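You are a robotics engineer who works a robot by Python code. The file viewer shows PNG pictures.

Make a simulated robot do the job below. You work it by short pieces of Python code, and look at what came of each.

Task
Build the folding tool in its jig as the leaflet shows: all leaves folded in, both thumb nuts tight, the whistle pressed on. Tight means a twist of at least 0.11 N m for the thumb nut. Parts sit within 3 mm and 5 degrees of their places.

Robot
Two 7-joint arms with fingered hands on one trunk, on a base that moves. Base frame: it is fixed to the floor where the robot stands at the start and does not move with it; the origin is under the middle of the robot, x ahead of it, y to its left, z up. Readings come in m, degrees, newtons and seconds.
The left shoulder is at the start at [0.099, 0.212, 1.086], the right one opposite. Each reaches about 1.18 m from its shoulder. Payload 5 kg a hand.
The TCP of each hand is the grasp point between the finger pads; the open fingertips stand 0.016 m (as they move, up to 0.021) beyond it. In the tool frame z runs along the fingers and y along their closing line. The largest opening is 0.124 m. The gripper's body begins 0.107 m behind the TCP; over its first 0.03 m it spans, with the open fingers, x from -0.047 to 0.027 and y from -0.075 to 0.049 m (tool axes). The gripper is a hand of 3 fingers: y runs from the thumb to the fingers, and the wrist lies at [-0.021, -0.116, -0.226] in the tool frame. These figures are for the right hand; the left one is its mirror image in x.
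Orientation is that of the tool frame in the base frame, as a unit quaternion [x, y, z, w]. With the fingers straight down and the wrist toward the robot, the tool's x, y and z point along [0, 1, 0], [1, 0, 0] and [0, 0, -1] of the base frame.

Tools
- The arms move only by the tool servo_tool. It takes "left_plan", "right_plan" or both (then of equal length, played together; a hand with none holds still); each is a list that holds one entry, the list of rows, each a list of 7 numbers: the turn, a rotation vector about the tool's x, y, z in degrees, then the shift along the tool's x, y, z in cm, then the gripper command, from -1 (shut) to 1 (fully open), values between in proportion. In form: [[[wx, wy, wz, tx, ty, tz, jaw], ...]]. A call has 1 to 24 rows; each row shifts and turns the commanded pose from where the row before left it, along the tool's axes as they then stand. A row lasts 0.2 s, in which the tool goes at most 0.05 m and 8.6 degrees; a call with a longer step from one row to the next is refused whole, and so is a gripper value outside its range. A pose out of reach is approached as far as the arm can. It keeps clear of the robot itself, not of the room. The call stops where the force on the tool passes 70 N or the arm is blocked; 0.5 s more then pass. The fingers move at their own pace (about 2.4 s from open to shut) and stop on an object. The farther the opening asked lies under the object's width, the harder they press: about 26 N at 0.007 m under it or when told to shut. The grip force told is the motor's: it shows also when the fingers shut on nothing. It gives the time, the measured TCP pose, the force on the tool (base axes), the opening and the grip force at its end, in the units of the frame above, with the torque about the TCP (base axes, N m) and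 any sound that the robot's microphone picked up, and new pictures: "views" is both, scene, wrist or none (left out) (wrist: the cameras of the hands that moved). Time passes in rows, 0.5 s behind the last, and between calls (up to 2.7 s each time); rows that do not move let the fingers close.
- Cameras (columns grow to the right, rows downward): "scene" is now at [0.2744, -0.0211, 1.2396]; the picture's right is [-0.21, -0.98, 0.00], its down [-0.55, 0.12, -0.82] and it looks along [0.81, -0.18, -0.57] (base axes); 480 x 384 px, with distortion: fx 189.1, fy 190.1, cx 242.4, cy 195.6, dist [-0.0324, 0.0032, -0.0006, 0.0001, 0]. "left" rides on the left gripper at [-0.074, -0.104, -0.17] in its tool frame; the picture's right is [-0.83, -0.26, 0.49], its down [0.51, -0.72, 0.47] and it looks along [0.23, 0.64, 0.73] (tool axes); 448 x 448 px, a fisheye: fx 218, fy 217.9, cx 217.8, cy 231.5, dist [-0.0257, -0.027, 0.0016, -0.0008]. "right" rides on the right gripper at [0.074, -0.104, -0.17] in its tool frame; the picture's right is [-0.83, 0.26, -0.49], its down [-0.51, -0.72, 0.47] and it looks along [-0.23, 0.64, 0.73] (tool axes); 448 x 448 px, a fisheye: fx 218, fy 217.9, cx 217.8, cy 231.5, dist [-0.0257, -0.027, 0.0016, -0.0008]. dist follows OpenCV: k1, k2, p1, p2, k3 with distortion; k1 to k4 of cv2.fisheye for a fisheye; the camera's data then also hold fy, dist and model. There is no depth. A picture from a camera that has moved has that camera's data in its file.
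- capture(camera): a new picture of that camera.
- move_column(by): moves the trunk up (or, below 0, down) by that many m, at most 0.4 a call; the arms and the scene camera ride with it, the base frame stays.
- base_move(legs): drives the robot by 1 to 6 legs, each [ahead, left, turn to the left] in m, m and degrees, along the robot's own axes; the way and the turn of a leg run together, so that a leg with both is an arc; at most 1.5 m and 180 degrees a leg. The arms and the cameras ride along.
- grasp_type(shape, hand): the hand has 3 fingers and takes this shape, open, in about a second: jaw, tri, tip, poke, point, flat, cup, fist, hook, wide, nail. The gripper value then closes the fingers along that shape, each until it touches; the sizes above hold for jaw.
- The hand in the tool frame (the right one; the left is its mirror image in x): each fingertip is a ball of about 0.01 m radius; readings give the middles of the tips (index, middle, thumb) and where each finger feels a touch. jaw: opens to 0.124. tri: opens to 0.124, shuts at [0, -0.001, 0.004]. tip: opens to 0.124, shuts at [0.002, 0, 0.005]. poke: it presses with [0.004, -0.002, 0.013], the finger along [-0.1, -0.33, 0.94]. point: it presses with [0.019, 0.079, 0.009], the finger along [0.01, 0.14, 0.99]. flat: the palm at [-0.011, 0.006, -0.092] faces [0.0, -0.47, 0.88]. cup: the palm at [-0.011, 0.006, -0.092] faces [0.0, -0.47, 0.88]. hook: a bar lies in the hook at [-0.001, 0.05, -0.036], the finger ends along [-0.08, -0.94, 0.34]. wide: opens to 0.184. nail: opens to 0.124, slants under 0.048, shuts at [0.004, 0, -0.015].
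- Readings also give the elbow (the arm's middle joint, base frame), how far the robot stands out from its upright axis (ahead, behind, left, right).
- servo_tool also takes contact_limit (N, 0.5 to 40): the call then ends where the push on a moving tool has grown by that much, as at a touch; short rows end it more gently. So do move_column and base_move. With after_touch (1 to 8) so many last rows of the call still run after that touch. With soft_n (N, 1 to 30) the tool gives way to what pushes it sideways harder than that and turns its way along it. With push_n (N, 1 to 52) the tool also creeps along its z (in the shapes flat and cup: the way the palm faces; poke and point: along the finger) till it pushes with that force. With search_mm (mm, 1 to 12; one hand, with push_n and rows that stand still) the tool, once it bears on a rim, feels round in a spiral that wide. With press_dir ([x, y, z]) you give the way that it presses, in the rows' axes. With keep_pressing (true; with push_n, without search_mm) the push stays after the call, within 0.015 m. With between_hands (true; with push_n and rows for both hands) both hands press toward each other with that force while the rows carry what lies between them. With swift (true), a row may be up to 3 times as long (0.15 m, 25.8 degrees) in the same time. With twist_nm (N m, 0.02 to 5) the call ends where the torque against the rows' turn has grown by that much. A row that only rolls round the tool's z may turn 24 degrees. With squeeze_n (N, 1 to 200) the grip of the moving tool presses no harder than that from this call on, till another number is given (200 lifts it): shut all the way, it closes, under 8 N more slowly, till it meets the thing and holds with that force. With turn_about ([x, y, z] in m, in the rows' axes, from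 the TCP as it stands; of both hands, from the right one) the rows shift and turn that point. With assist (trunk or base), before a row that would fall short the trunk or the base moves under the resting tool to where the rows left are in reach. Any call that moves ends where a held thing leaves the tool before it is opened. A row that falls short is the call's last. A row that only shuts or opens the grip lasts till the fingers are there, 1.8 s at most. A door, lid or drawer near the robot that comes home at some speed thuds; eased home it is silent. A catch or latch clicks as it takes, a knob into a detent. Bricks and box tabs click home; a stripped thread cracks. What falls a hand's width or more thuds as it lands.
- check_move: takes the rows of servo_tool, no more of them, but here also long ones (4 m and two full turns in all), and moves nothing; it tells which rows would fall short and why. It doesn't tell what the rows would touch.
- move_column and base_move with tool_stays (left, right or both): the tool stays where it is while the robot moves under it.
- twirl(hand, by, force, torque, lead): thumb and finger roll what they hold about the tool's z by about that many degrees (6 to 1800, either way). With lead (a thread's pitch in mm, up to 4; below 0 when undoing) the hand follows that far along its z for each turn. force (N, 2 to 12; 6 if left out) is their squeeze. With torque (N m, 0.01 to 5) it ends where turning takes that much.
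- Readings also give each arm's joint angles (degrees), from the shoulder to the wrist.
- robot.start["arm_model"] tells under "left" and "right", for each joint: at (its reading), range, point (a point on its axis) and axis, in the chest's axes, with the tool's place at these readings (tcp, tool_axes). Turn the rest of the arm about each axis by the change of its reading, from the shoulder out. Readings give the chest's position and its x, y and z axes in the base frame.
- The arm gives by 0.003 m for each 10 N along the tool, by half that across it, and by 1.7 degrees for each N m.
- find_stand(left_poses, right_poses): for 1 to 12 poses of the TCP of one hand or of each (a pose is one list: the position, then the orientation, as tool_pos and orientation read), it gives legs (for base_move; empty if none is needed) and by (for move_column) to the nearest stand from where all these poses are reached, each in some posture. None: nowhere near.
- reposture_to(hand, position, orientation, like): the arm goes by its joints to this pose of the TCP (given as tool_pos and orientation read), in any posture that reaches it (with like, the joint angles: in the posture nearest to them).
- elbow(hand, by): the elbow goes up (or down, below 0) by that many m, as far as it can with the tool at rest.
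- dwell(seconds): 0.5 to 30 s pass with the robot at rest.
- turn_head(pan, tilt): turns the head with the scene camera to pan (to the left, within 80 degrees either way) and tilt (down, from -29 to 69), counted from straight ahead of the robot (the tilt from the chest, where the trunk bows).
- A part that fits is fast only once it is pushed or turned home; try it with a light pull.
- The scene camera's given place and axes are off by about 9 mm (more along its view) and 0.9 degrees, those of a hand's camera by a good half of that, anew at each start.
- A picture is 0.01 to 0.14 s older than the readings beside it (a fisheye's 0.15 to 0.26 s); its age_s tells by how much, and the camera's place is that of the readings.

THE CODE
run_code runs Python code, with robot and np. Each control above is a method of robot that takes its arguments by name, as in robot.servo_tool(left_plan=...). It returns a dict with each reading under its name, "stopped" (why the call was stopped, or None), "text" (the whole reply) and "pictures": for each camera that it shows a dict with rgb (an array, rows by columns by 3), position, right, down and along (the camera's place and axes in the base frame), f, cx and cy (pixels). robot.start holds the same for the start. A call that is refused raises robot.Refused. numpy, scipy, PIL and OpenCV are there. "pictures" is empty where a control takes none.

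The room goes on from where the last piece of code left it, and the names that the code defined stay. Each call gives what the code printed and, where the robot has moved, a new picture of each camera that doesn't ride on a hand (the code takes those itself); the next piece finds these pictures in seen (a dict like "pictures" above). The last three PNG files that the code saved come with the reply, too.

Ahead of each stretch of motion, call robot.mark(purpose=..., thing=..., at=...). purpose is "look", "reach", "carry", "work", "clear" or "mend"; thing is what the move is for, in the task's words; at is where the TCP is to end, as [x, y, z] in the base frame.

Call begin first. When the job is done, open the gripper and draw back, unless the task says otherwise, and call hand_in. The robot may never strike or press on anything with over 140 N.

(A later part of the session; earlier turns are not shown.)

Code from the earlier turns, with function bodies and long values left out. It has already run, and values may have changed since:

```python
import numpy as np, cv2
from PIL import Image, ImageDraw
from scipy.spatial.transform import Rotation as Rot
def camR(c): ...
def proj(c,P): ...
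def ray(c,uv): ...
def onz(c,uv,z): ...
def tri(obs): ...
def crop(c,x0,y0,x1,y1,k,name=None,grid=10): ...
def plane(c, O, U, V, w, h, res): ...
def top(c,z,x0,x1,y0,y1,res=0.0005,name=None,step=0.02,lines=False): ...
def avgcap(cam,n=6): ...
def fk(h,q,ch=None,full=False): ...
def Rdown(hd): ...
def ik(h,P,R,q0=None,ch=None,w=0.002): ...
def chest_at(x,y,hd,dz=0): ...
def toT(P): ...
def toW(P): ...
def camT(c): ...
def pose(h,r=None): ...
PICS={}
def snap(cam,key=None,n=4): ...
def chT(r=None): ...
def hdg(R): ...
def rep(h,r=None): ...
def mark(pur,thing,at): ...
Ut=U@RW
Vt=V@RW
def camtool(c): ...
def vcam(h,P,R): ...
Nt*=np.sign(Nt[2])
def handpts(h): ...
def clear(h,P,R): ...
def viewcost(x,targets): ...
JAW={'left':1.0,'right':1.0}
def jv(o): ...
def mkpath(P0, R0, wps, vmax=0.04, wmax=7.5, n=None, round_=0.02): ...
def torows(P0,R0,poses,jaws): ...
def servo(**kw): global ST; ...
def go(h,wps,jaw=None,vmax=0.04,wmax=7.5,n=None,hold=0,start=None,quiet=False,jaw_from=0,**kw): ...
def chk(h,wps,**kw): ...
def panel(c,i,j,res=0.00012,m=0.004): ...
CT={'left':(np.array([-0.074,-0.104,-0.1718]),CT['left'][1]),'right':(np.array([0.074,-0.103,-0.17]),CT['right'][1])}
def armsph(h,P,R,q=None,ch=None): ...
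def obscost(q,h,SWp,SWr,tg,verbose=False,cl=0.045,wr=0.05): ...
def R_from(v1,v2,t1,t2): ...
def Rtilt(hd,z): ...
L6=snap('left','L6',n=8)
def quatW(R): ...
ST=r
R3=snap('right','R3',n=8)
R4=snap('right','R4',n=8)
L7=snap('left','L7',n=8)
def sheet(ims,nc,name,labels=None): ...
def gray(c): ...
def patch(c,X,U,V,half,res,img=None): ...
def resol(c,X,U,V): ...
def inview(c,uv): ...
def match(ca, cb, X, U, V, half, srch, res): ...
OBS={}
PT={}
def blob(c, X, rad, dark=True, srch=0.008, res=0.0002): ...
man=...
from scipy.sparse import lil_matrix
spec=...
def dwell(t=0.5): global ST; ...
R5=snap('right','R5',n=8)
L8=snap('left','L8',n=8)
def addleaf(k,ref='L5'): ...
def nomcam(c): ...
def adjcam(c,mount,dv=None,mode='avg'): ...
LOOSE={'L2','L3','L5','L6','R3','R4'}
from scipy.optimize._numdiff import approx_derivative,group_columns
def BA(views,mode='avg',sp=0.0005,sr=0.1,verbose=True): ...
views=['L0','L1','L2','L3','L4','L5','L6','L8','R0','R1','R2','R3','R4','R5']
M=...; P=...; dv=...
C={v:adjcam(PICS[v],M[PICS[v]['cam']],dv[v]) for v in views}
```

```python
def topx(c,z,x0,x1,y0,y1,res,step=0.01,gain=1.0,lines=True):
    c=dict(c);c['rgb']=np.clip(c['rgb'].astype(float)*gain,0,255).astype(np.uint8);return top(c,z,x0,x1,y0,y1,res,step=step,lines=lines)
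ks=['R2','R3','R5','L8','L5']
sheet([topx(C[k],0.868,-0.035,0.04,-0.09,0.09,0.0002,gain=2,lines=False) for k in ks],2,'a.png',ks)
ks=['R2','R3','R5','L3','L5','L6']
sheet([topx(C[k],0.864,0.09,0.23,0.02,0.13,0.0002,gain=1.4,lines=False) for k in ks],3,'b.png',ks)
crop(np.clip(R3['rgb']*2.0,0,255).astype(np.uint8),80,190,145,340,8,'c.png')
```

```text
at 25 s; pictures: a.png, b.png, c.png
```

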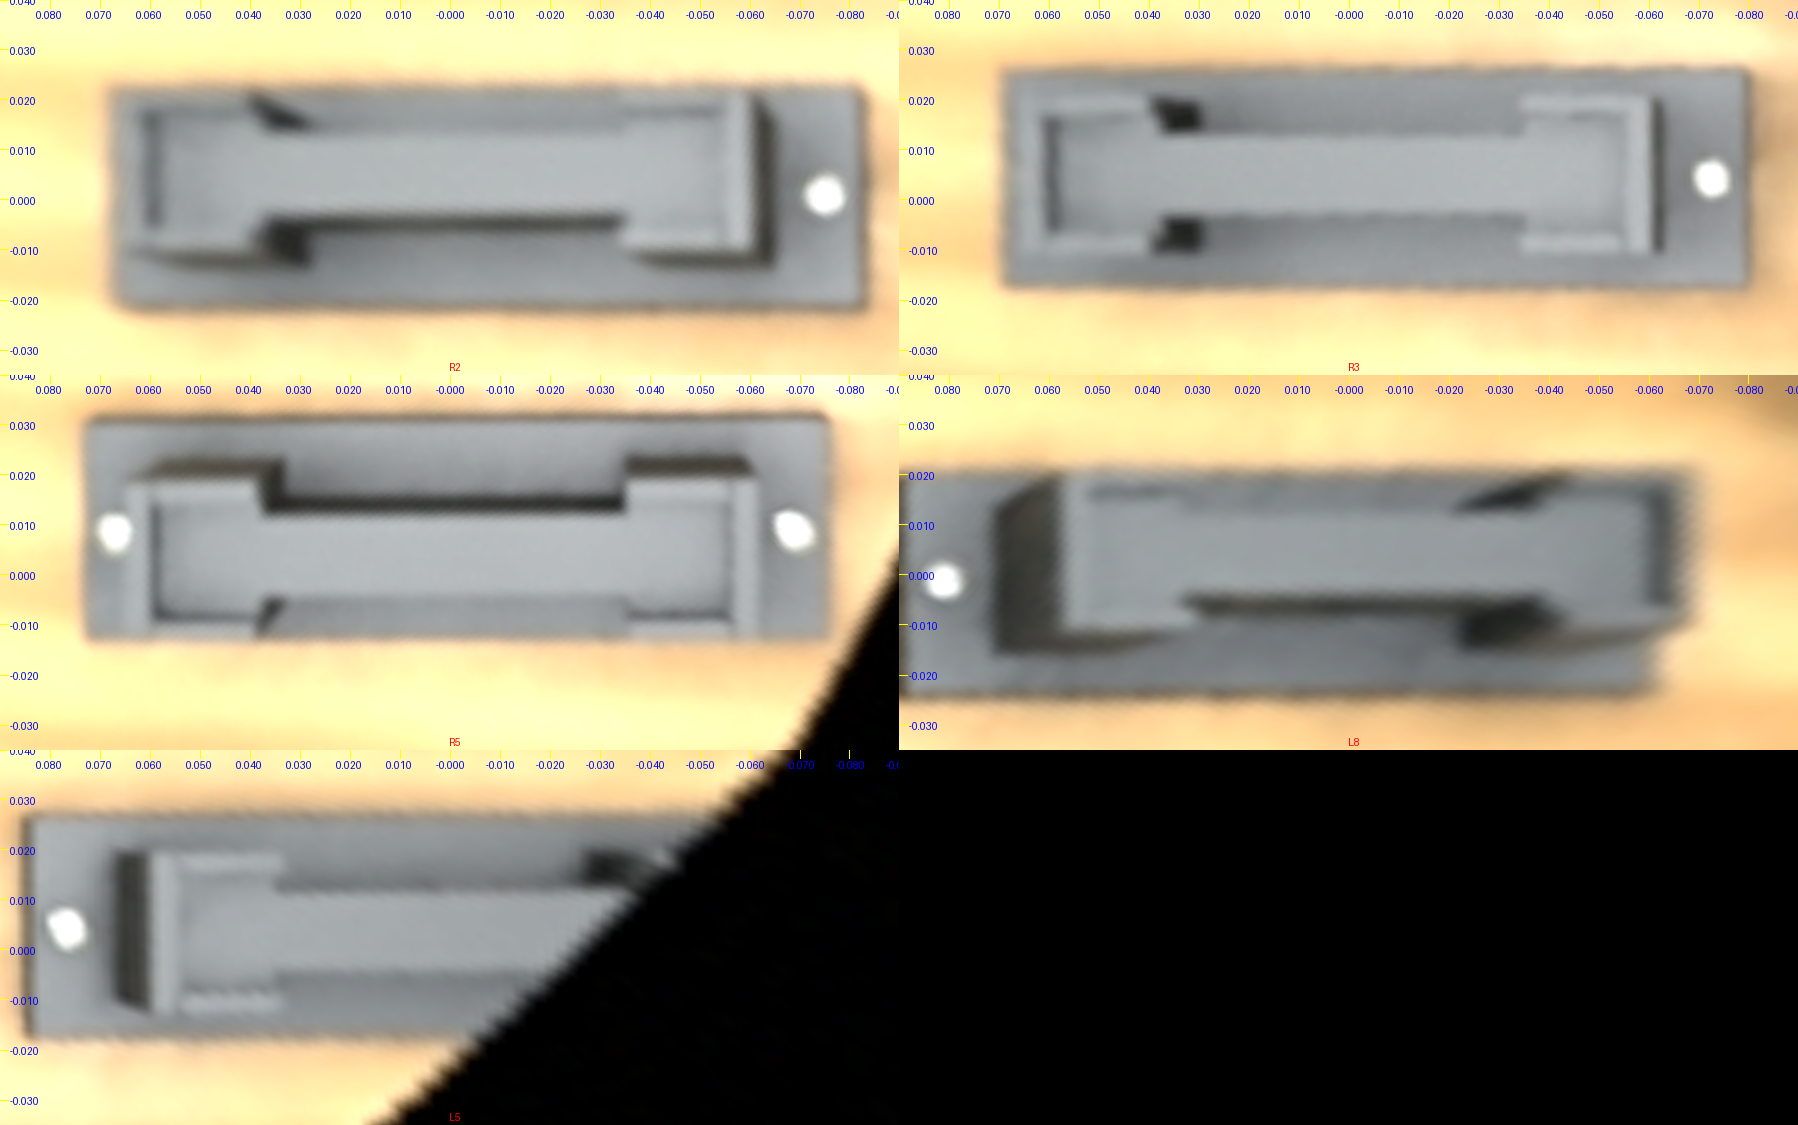

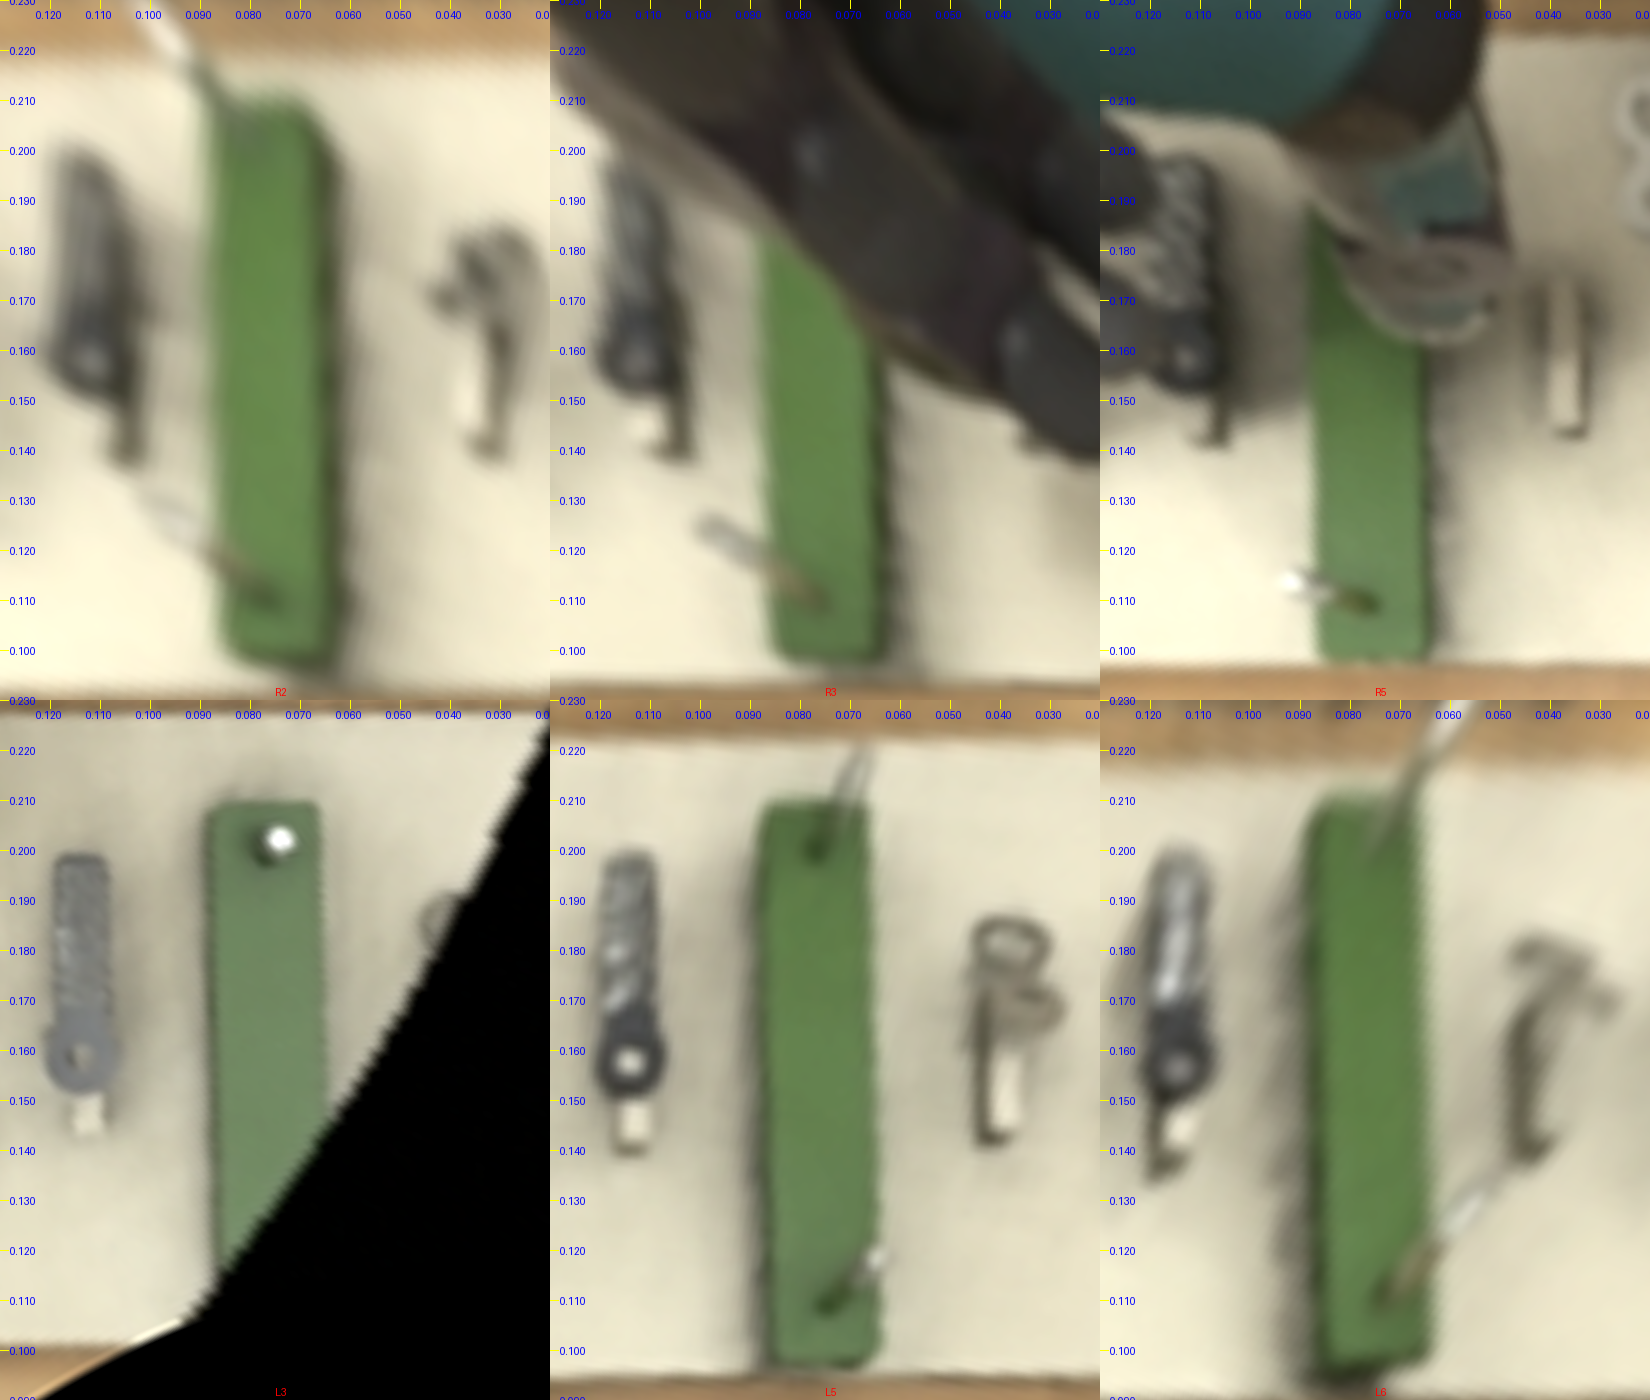

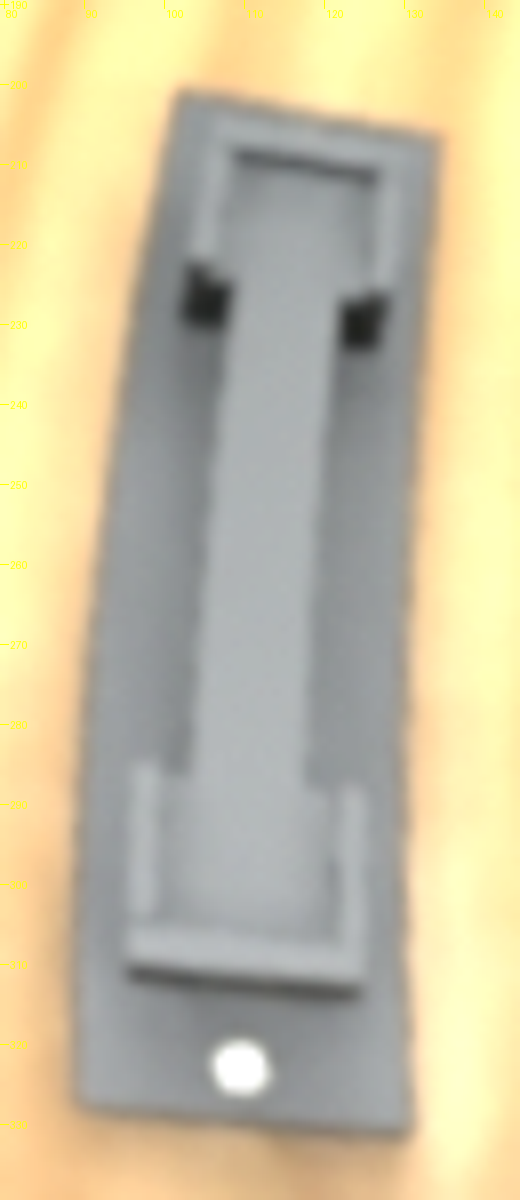

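```python
def sideview(c,P_,R_,x=0.0,y0=-0.07,y1=0.08,z0=-0.09,z1=0.03,res=0.0002,gain=1.6,tips=None):
    im=plane(c,P_+R_@[x,y0,z0],R_[:,1],R_[:,2],y1-y0,z1-z0,res)
    I=Image.fromarray(np.clip(im*gain,0,255).astype(np.uint8));d=ImageDraw.Draw(I,'RGBA')
    for y in np.arange(y0,y1,0.01): X=(y-y0)/res;d.line([X,0,X,I.height],fill=(255,255,0,50));d.text((X,2),'%d'%round(y*1000),fill=(0,0,255))
    for z in np.arange(z0,z1,0.01): Y=(z-z0)/res;d.line([0,Y,I.width,Y],fill=(255,255,0,50));d.text((2,Y),'%d'%round(z*1000),fill=(0,0,255))
    if tips is not None:
        for t in tips:
            o=R_.T@(c['position']-P_);t=np.array(t);q=o+(t-o)*(x-o[0])/(t[0]-o[0]);X,Y=(q[1]-y0)/res,(q[2]-z0)/res;rr=0.01/res
            d.ellipse([X-rr,Y-rr,X+rr,Y+rr],outline=(255,0,0,200))
    return I
Pl,Rl=L8['tcp'],L8['Rt']
ims=[sideview(C[k],Pl,Rl,x=-0.005,tips=L8['tips']) for k in('R3','R5')]
print([Rl.T@(C[k]['position']-Pl) for k in('R3','R5')])
sheet(ims,2,'a.png')
def overlay(c,x0,y0,x1,y1,k,balls=(),pts=(),lines=(),gain=1.0,name=None):
    c2=np.clip(c['rgb']*float(gain),0,255).astype(np.uint8);I=crop(c2,x0,y0,x1,y1,k);d=ImageDraw.Draw(I,'RGBA')
    T=lambda uv:[((u-x0+.5)*k,(v-y0+.5)*k) for u,v in np.reshape(uv,(-1,2))]
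    for X,rad in balls:
        v=X-c['position'];v/=np.linalg.norm(v);a=np.cross(v,[0,0,1.]);a/=np.linalg.norm(a);b=np.cross(v,a);t=np.linspace(0,2*np.pi,40)[:,None]
        d.line(T(proj(c,X+rad*(a*np.cos(t)+b*np.sin(t)))),fill=(255,0,0,200))
    for X in pts:
        (u,v),=T(proj(c,X));d.line([u-4,v,u+4,v],fill=(255,0,255));d.line([u,v-4,u,v+4],fill=(255,0,255))
    for L in lines: d.line(T(proj(c,np.array(L))),fill=(0,255,255,200))
    if name: I.save(name)
    return I
def tipballs(c): return [(c['tcp']+c['Rt']@t,0.01) for t in c['tips']]
c5=adjcam(R5,M['right']);c8=adjcam(L8,M['left'])
sheet([overlay(c5,185,215,285,335,7,tipballs(R5),gain=2),overlay(c8,160,215,260,335,7,tipballs(L8),gain=2)],2,'b.png')
overlay(C['L8'],215,90,325,200,9,tipballs(R5),gain=2,name='c.png')
```

```text
[array([-0.3708,  0.0114, -0.023 ]), array([-0.3085,  0.0862, -0.0533])]
at 25 s; pictures: a.png, b.png, c.png
```

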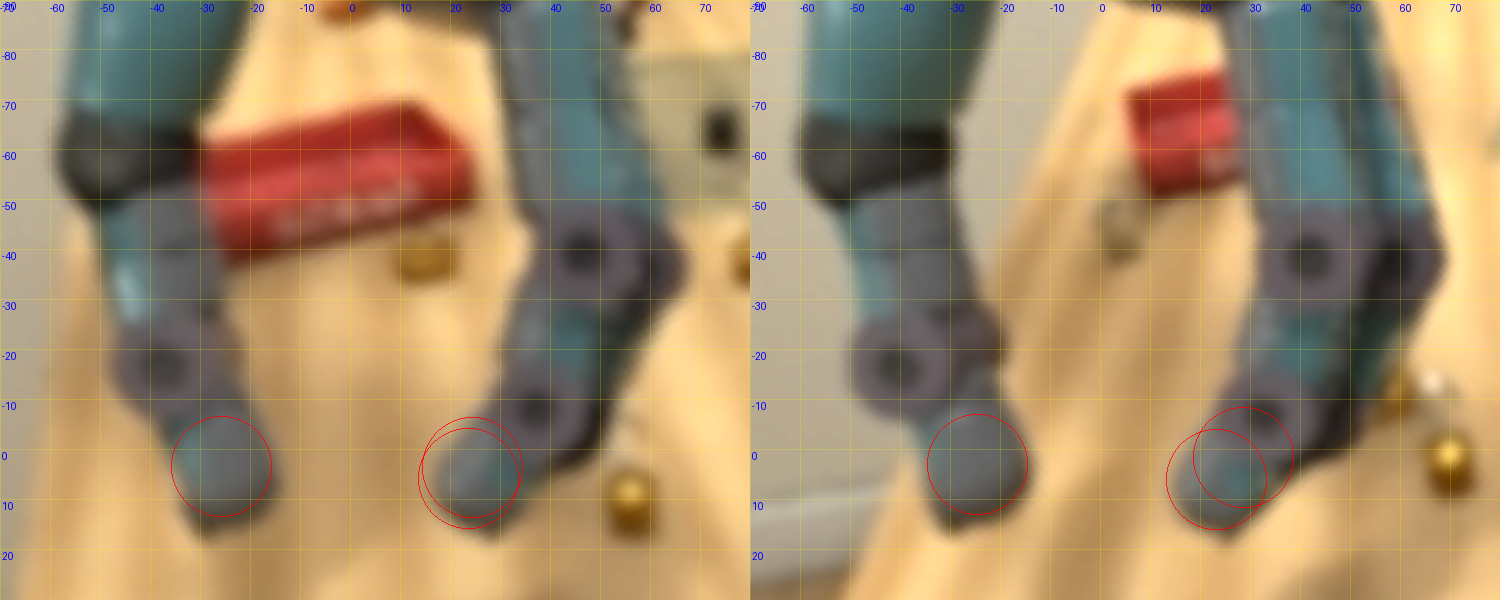

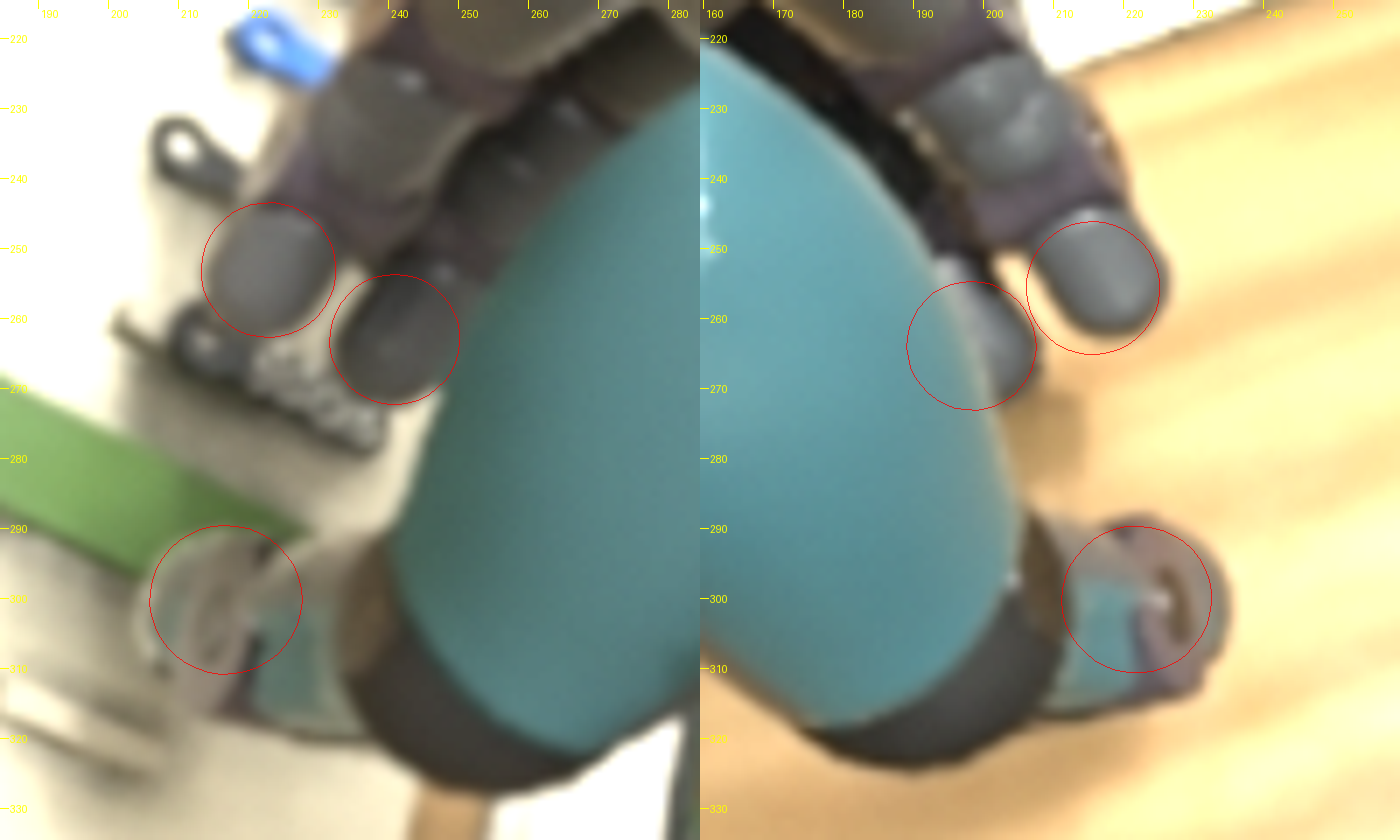

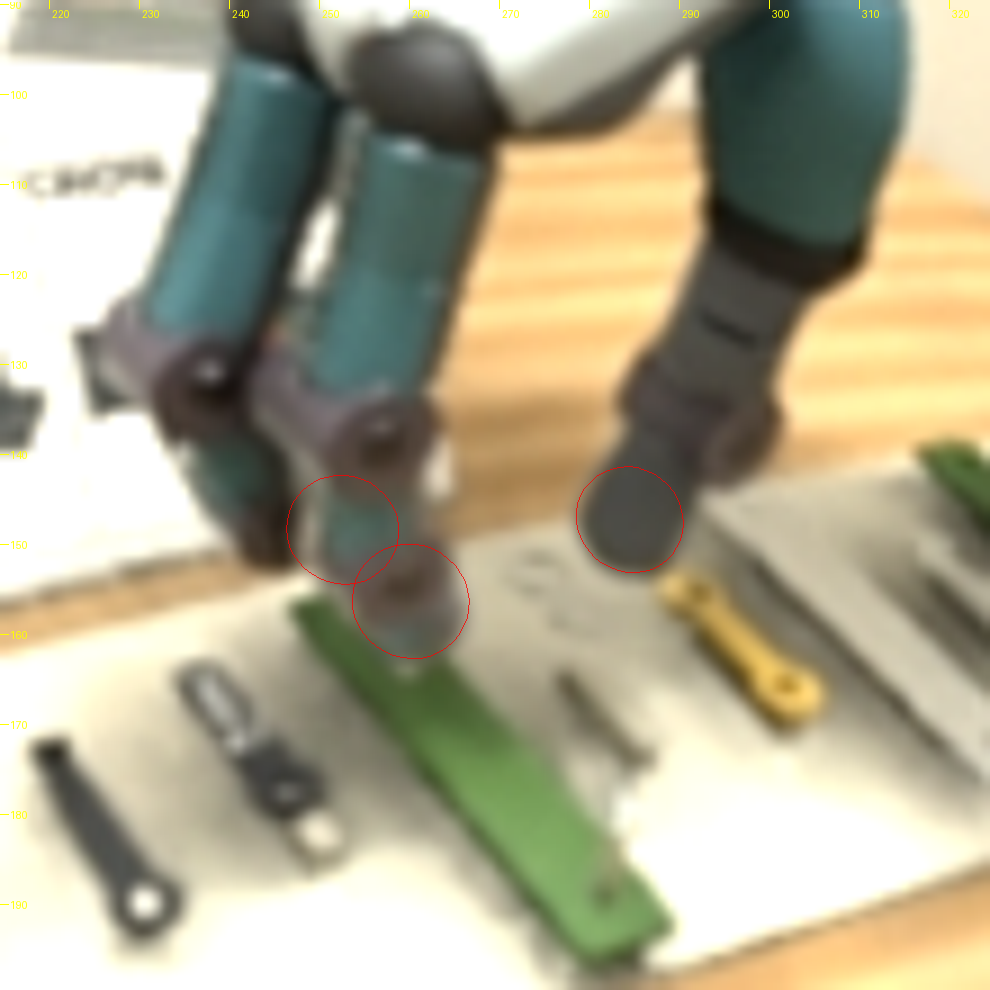

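```python
from scipy.ndimage import gaussian_filter1d,map_coordinates
def edge(c,A,B,N,half=0.006,ch=None,sign=0,res=0.0001):
    # offset along N of the edge that runs from A to B
    A,B,N=map(lambda v:np.array(v,float),(A,B,N));t=np.linspace(0,1,40)[:,None,None];u=np.arange(-half,half,res)
    uv=proj(c,A+(B-A)*t+u[None,:,None]*N)
    if not inview(c,uv): return None
    g=gray(c) if ch is None else c['rgb'].astype(np.float32)@np.array(ch,np.float32)
    pr=map_coordinates(g,[uv[...,1],uv[...,0]],order=3).mean(0);d=gaussian_filter1d(pr,4,order=1)
    d=np.abs(d) if sign==0 else d*sign;i=d[5:-5].argmax()+5
    return u[i],d[i]*10
def edge3(ks,A,B,N,**kw):
    rows=[];b=[];A=np.array(A,float);B=np.array(B,float);N=np.array(N,float);info={}
    for k in ks:
        e=edge(C[k],A,B,N,**kw)
        if e is None: continue
        v=C[k]['position']-(A+B)/2;sl=(v@N)/v[2];rows.append([1,-sl]);b.append(e[0]);info[k]=(round(e[0]*1000,2),round(float(sl),2),round(float(e[1])))
    x=np.linalg.lstsq(np.array(rows),np.array(b),rcond=None)[0]
    print('pos',(A+B)/2+N*x[0]+[0,0,x[1]],'res',((np.array(rows)@x-b)*1000).round(2),info)
blue=[-1,0,1]
edge3(['L3','L4','L5','L6','L8','R2','R3','R5'],[0.0976,0.12,0.852],[0.0976,0.2,0.852],[1,0,0],ch=blue)
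edge3(['L5','L6','L8','R2','R3','R5'],[0.0976,-0.02,0.852],[0.0976,0.04,0.852],[1,0,0],ch=blue)
edge3(['L3','L4','L5','L6','R2'],[0.228,0.1,0.852],[0.228,0.2,0.852],[1,0,0],ch=blue)
edge3(['L2','L3','L4','L1','R2','R3','R5'],[0.105,0.282,0.852],[0.125,0.282,0.852],[0,1,0],ch=blue)
edge3(['L5','L6','L8','R2','R3','R5'],[0.0045,0.0,0.868],[0.0045,0.03,0.868],[1,0,0],half=0.011,sign=1)
print('scale near end');edge3(['L5','L6','L8','R2','R3','R5'],[0.0985,0.070,0.864],[0.0985,0.08,0.864],[1,0,0],half=0.004,ch=[-1,1,0])
pins={'pn':{'R5':None}}
sheet([overlay(C['R5'],150,240,200,290,10,gain=1.5),overlay(C['L5'],335,255,385,305,10,gain=1.5),overlay(C['L6'],260,165,310,215,10,gain=1.5),overlay(C['R3'],175,190,225,240,10,gain=1.5),overlay(C['L4'],330,355,380,405,10,gain=1.5),overlay(C['L6'],230,130,280,180,10,gain=1.5)],3,'a.png',['R5','L5','L6','R3','L4','L6'])
```

```text
pos [0.0967 0.16   0.8505] res [ 0.56 -0.18  0.6   0.5  -0.47 -0.51 -0.51] {'L4': (np.float64(-1.0), 0.3, 4), 'L5': (np.float64(-1.1), -0.27, 5), 'L6': (np.float64(-2.5), -0.7, 5), 'L8': (np.float64(-2.4), -0.7, 5), 'R2': (np.float64(-1.3), -0.61, 5), 'R3': (np.float64(-1.0), -0.43, 6), 'R5': (np.float64(-0.5), -0.09, 7)}
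pos [0.098  0.01   0.8493] res [ 0.35  0.21  0.22 -0.45 -0.27 -0.06] {'L5': (np.float64(-0.7), -0.27, 5), 'L6': (np.float64(-1.7), -0.7, 5), 'L8': (np.float64(-1.7), -0.7, 5), 'R2': (np.float64(-0.8), -0.61, 5), 'R3': (np.float64(-0.5), -0.43, 6), 'R5': (np.float64(0.2), -0.09, 6)}
pos [0.2304 0.15   0.8533] res [ 0.02  0.   -0.    0.12 -0.14] {'L3': (np.float64(2.7), -0.22, 5), 'L4': (np.float64(2.7), -0.21, 5), 'L5': (np.float64(3.4), -0.73, 4), 'L6': (np.float64(3.9), -1.2, 3), 'R2': (np.float64(4.0), -1.08, 3)}
pos [0.115  0.2866 0.8522] res [-0.23 -0.02  0.15  0.14  0.05 -0.09] {'L3': (np.float64(5.0), -0.71, 4), 'L4': (np.float64(4.8), -0.74, 4), 'L1': (np.float64(4.5), -0.09, 4), 'R2': (np.float64(4.8), -1.52, 2), 'R3': (np.float64(4.9), -1.56, 3), 'R5': (np.float64(5.0), -1.37, 3)}
pos [-0.0036  0.015   0.8684] res [ 0.36  0.4   0.5  -0.62 -0.91  0.26] {'L5': (np.float64(-8.5), 0.06, 7), 'L6': (np.float64(-8.4), -0.36, 14), 'L8': (np.float64(-8.5), -0.36, 13), 'R2': (np.float64(-7.4), -0.29, 16), 'R3': (np.float64(-7.2), -0.05, 9), 'R5': (np.float64(-8.5), 0.33, 6)}
scale near end
pos [0.0971 0.075  0.8644] res [ 0.86  0.15  0.35 -0.59 -0.47 -0.32] {'L5': (np.float64(-2.1), -0.29, 6), 'L6': (np.float64(-1.2), -0.74, 3), 'L8': (np.float64(-1.4), -0.73, 4), 'R2': (np.float64(-0.5), -0.64, 4), 'R3': (np.float64(-0.7), -0.46, 4), 'R5': (np.float64(-1.0), -0.1, 10)}
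at 25 s; pictures: a.png
```

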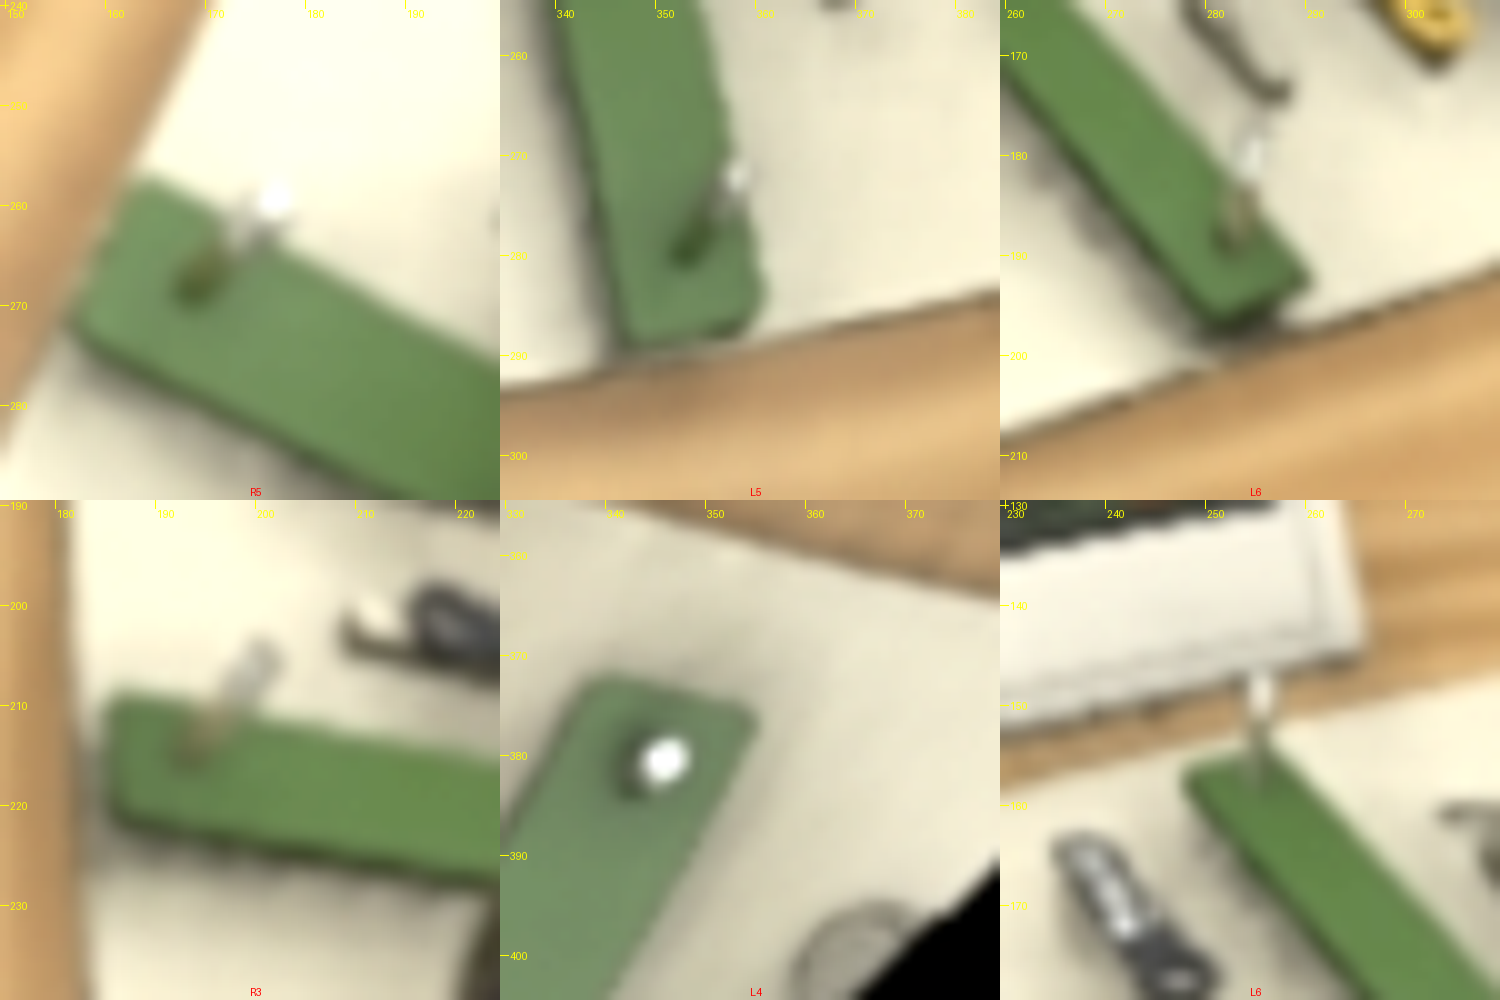

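```python
print(tri([(C['R5'],(176.8,259.3)),(C['L5'],(358.2,272)),(C['R3'],(200.6,205.5)),(C['L6'],(285.3,177.5))]))
print(tri([(C['R5'],(168.7,267.7)),(C['L5'],(353,279)),(C['R3'],(193.3,214.7)),(C['L6'],(282.7,188))]))
def look(h,key=None,n=8):
    c=snap(h,key,n);c2=adjcam(c,M[h])
    if key: C[key]=c2
    return c2
def best(h):
    # mean of the two pose readings
    c=camT(robot.capture(camera=h)['pictures'][h]);t,Rm=CT[h];R2_=camR(c)@Rm.T;P2=c['position']-R2_@t;P1,R1_=pose(h)
    R=Rot.from_matrix([R1_,R2_]).mean().as_matrix();return (P1+P2)/2,R
print(best('right'),dv['R5'])
r=go('right',[(np.array([0.155,0.0752,0.884]),Rdown(91.1))],jaw=jv(0.028),start=best('right'),vmax=0.015);dwell();rep('right');print(ST['right_fingertips'])
c=look('right','R6');cl=look('left','L9')
sheet([overlay(c,150,220,270,340,7,tipballs(c),gain=1.8),overlay(cl,220,120,320,220,8,tipballs(c),gain=1.8)],2,'a.png')
sheet([topx(c,0.865,0.09,0.23,0.02,0.13,0.0002,gain=1.6,lines=False),topx(cl,0.865,0.09,0.23,0.02,0.13,0.0002,gain=1.6,lines=False)],2,'b.png')
```

```text
(array([0.1083, 0.075 , 0.8918]), [array([-0.6,  0.8]), array([0. , 0.2]), array([ 0.4, -0.7]), array([-0.1,  0.1])])
(array([0.1085, 0.0751, 0.8681]), [array([0.3, 0.2]), array([0.5, 0.1]), array([ 0.2, -0.3]), array([-0.2,  0.4])])
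(array([0.1548, 0.0725, 0.9155]), array([[-1.    , -0.0023,  0.0051],
       [-0.0023,  1.    ,  0.0034],
       [-0.0051,  0.0034, -1.    ]])) [-0.0003 -0.0003  0.      0.0001 -0.0012 -0.0009]
right t 26.0 P [0.1556 0.074  0.885 ] hd 91.0 z [ 0.005 -0.005 -1.   ] F [0.6 0.3 0.4] M [-0.013  0.006 -0.02 ] open 0.0283 g 0.1 q [98.1, 20.9, -71.7, 73.6, 94.7, -68.0, -46.4] stop None
   err mm [ 0.6 -1.2  1. ] deg [-0.29 -0.29 -0.11] rows 5
right t 26.5 P [0.1557 0.0741 0.8847] hd 91.0 z [ 0.005 -0.005 -1.   ] F [ 0.1 -1.3 -0.5] M [-0.03  -0.033 -0.01 ] open 0.0283 g 0.0 q [98.1, 20.9, -71.7, 73.6, 94.7, -68.0, -46.4] stop None
[[0.0084, 0.024, 0.005], [-0.015, 0.0247, 0.0051], [0.0, -0.0249, 0.0037]]
at 26 s; pictures: scene, a.png, b.png
```

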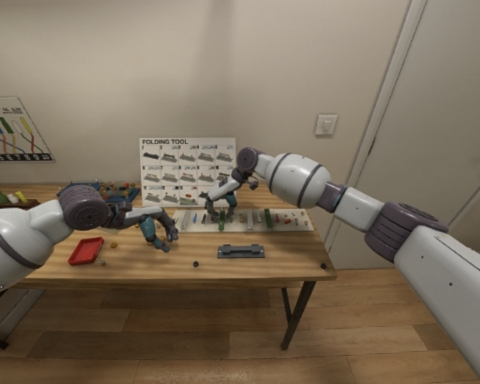

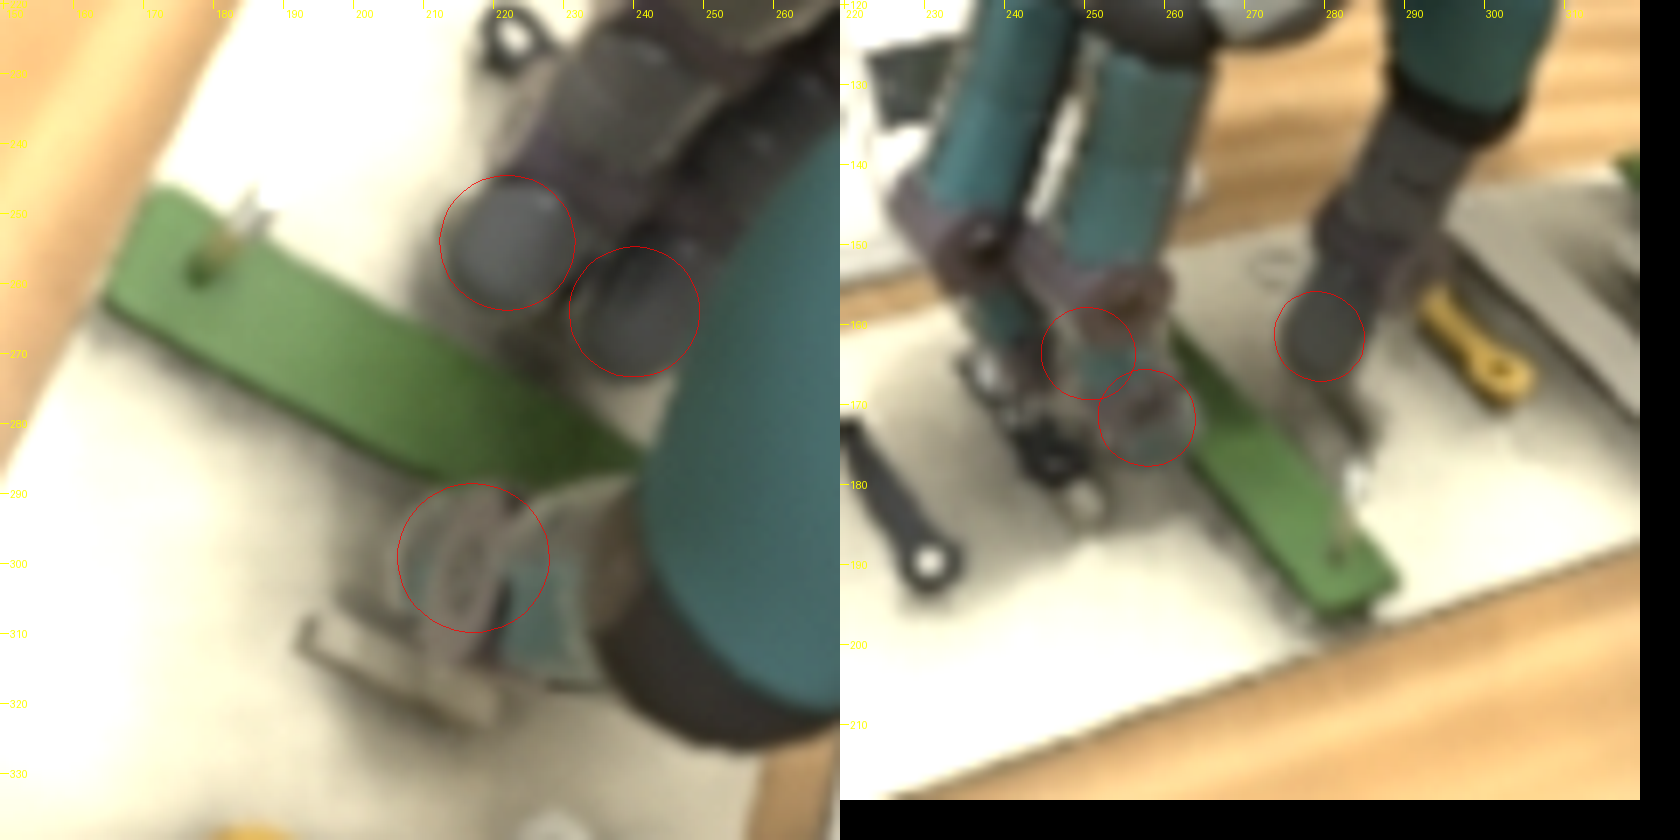

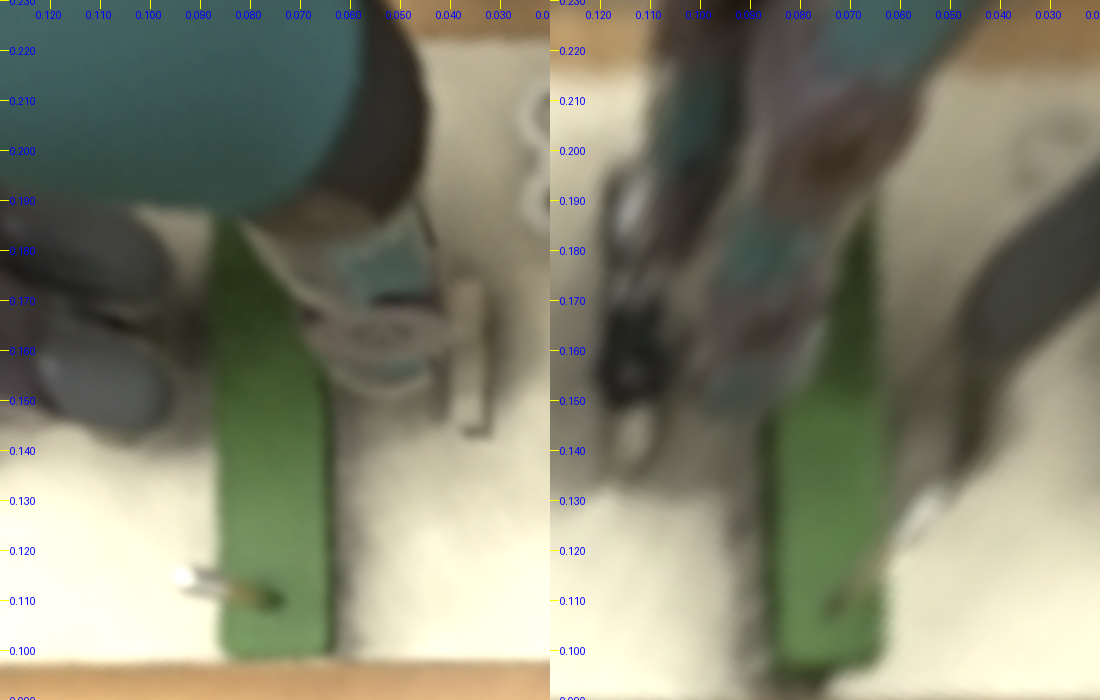

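```python
r=go('right',[(np.array([0.1545,0.0748,0.8705]),Rdown(91.1))],start=best('right'),vmax=0.004,contact_limit=3)
def grip(h,j,sq=None,n=1,**kw):
    JAW[h]=j
    if sq: kw['squeeze_n']=sq
    r=servo(**{h+'_plan':[[[0,0,0,0,0,0,float(j)]]*n]},**kw);rep(h);print('   tips',r[h+'_fingertips'],[l for l in r['text'].split('\n') if 'touch' in l or 'sound' in l or 'heard' in l]);return r
dwell();cb=look('right','R7')
r=grip('right',-1,12)
dwell();c=look('right','R8');cl=look('left','L10')
print(r['text'])
sheet([overlay(cb,150,220,270,340,7,tipballs(cb),gain=1.8),overlay(c,150,220,270,340,7,tipballs(c),gain=1.8),overlay(cl,220,120,320,220,8,tipballs(c),gain=1.8)],2,'a.png')
```

```text
right t 28.5 P [0.1534 0.0752 0.8725] hd 91.1 z [-0.007  0.003 -1.   ] F [-0.5 -0.5 -0.3] M [-0.02   0.024  0.   ] open 0.0259 g 0.0 q [97.0, 20.8, -71.5, 73.3, 94.8, -67.6, -47.0] stop stopped in row 6 (right hand): the force on the tool changed by as much as was asked; the commanded pose now lies on the row's line, as far along as the tool got
   err mm [-1.1  0.4  2. ] deg [0.16 0.38 0.01] rows 6
right t 30.2 P [0.1535 0.0748 0.8723] hd 91.1 z [-0.007  0.003 -1.   ] F [ 0.4 -0.2  0.1] M [-0.041 -0.005 -0.01 ] open 0.0177 g 12.1 q [97.0, 20.8, -71.5, 73.3, 94.8, -67.6, -47.0] stop None
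   tips [[0.0091, 0.0187, 0.0047], [-0.0154, 0.0179, 0.0048], [-0.0002, -0.0197, 0.0029]] ['right_touch: [[0.009, 0.0109, 0.0052], [-0.0153, 0.0096, 0.0049], [-0.0001, -0.0123, 0.005]]']
t: 30.2
left_tool_pos: [0.7116, 0.2365, 0.9125]
left_orientation: [0.827, 0.512, -0.222, 0.062]
left_contact_force: [0.9, -0.1, 0.3]
left_mean force: [0.29, 0.17, -0.09]
left_ft_torque: [-0.01, -0.01, 0.0]
left_opening: 0.0296
left_gripper_force: 0.1
left_shape: jaw
left_fingertips: [[-0.0073, 0.0237, 0.0055], [0.0145, 0.0251, 0.005], [-0.0003, -0.0262, 0.0037]]
left_joint angles: [67.9, 67.1, -45.7, 119.6, 70.6, -57.7, 48.7]
left_elbow: [0.4772, 0.774, 1.0876]
right_tool_pos: [0.8002, 0.0333, 0.8723]
right_orientation: [0.177, 0.984, 0.002, -0.003]
right_contact_force: [0.3, -0.3, 0.1]
right_mean force: [0.23, 0.1, 0.12]
right_ft_torque: [-0.04, 0.01, -0.01]
right_opening: 0.0177
right_gripper_force: 12.1
right_shape: jaw
right_fingertips: [[0.0091, 0.0187, 0.0047], [-0.0154, 0.0179, 0.0048], [-0.0002, -0.0197, 0.0029]]
right_touch: [[0.009, 0.0109, 0.0052], [-0.0153, 0.0096, 0.0049], [-0.0001, -0.0123, 0.005]]
right_joint angles: [97.0, 20.8, -71.5, 73.3, 94.8, -67.6, -47.0]
right_elbow: [0.3717, -0.2516, 1.0823]
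right joints allow a turn about the tool's z of: [210.0, -120.0]
trunk travel left (down, up): [-0.425, 0.138]
robot x, y, heading: [0.0301, 0.2585, -21.5]
stands out: [0.889, 0.262, 0.735, 0.443]
chest position: [0.0822, 0.2382, 1.2402]
chest axes: [[0.822, -0.325, -0.4676], [0.3677, 0.9299, 0.0], [0.4348, -0.1719, 0.8839]]
head pan, tilt: [-0.1, 36.0]
at 31 s; pictures: scene, a.png
```

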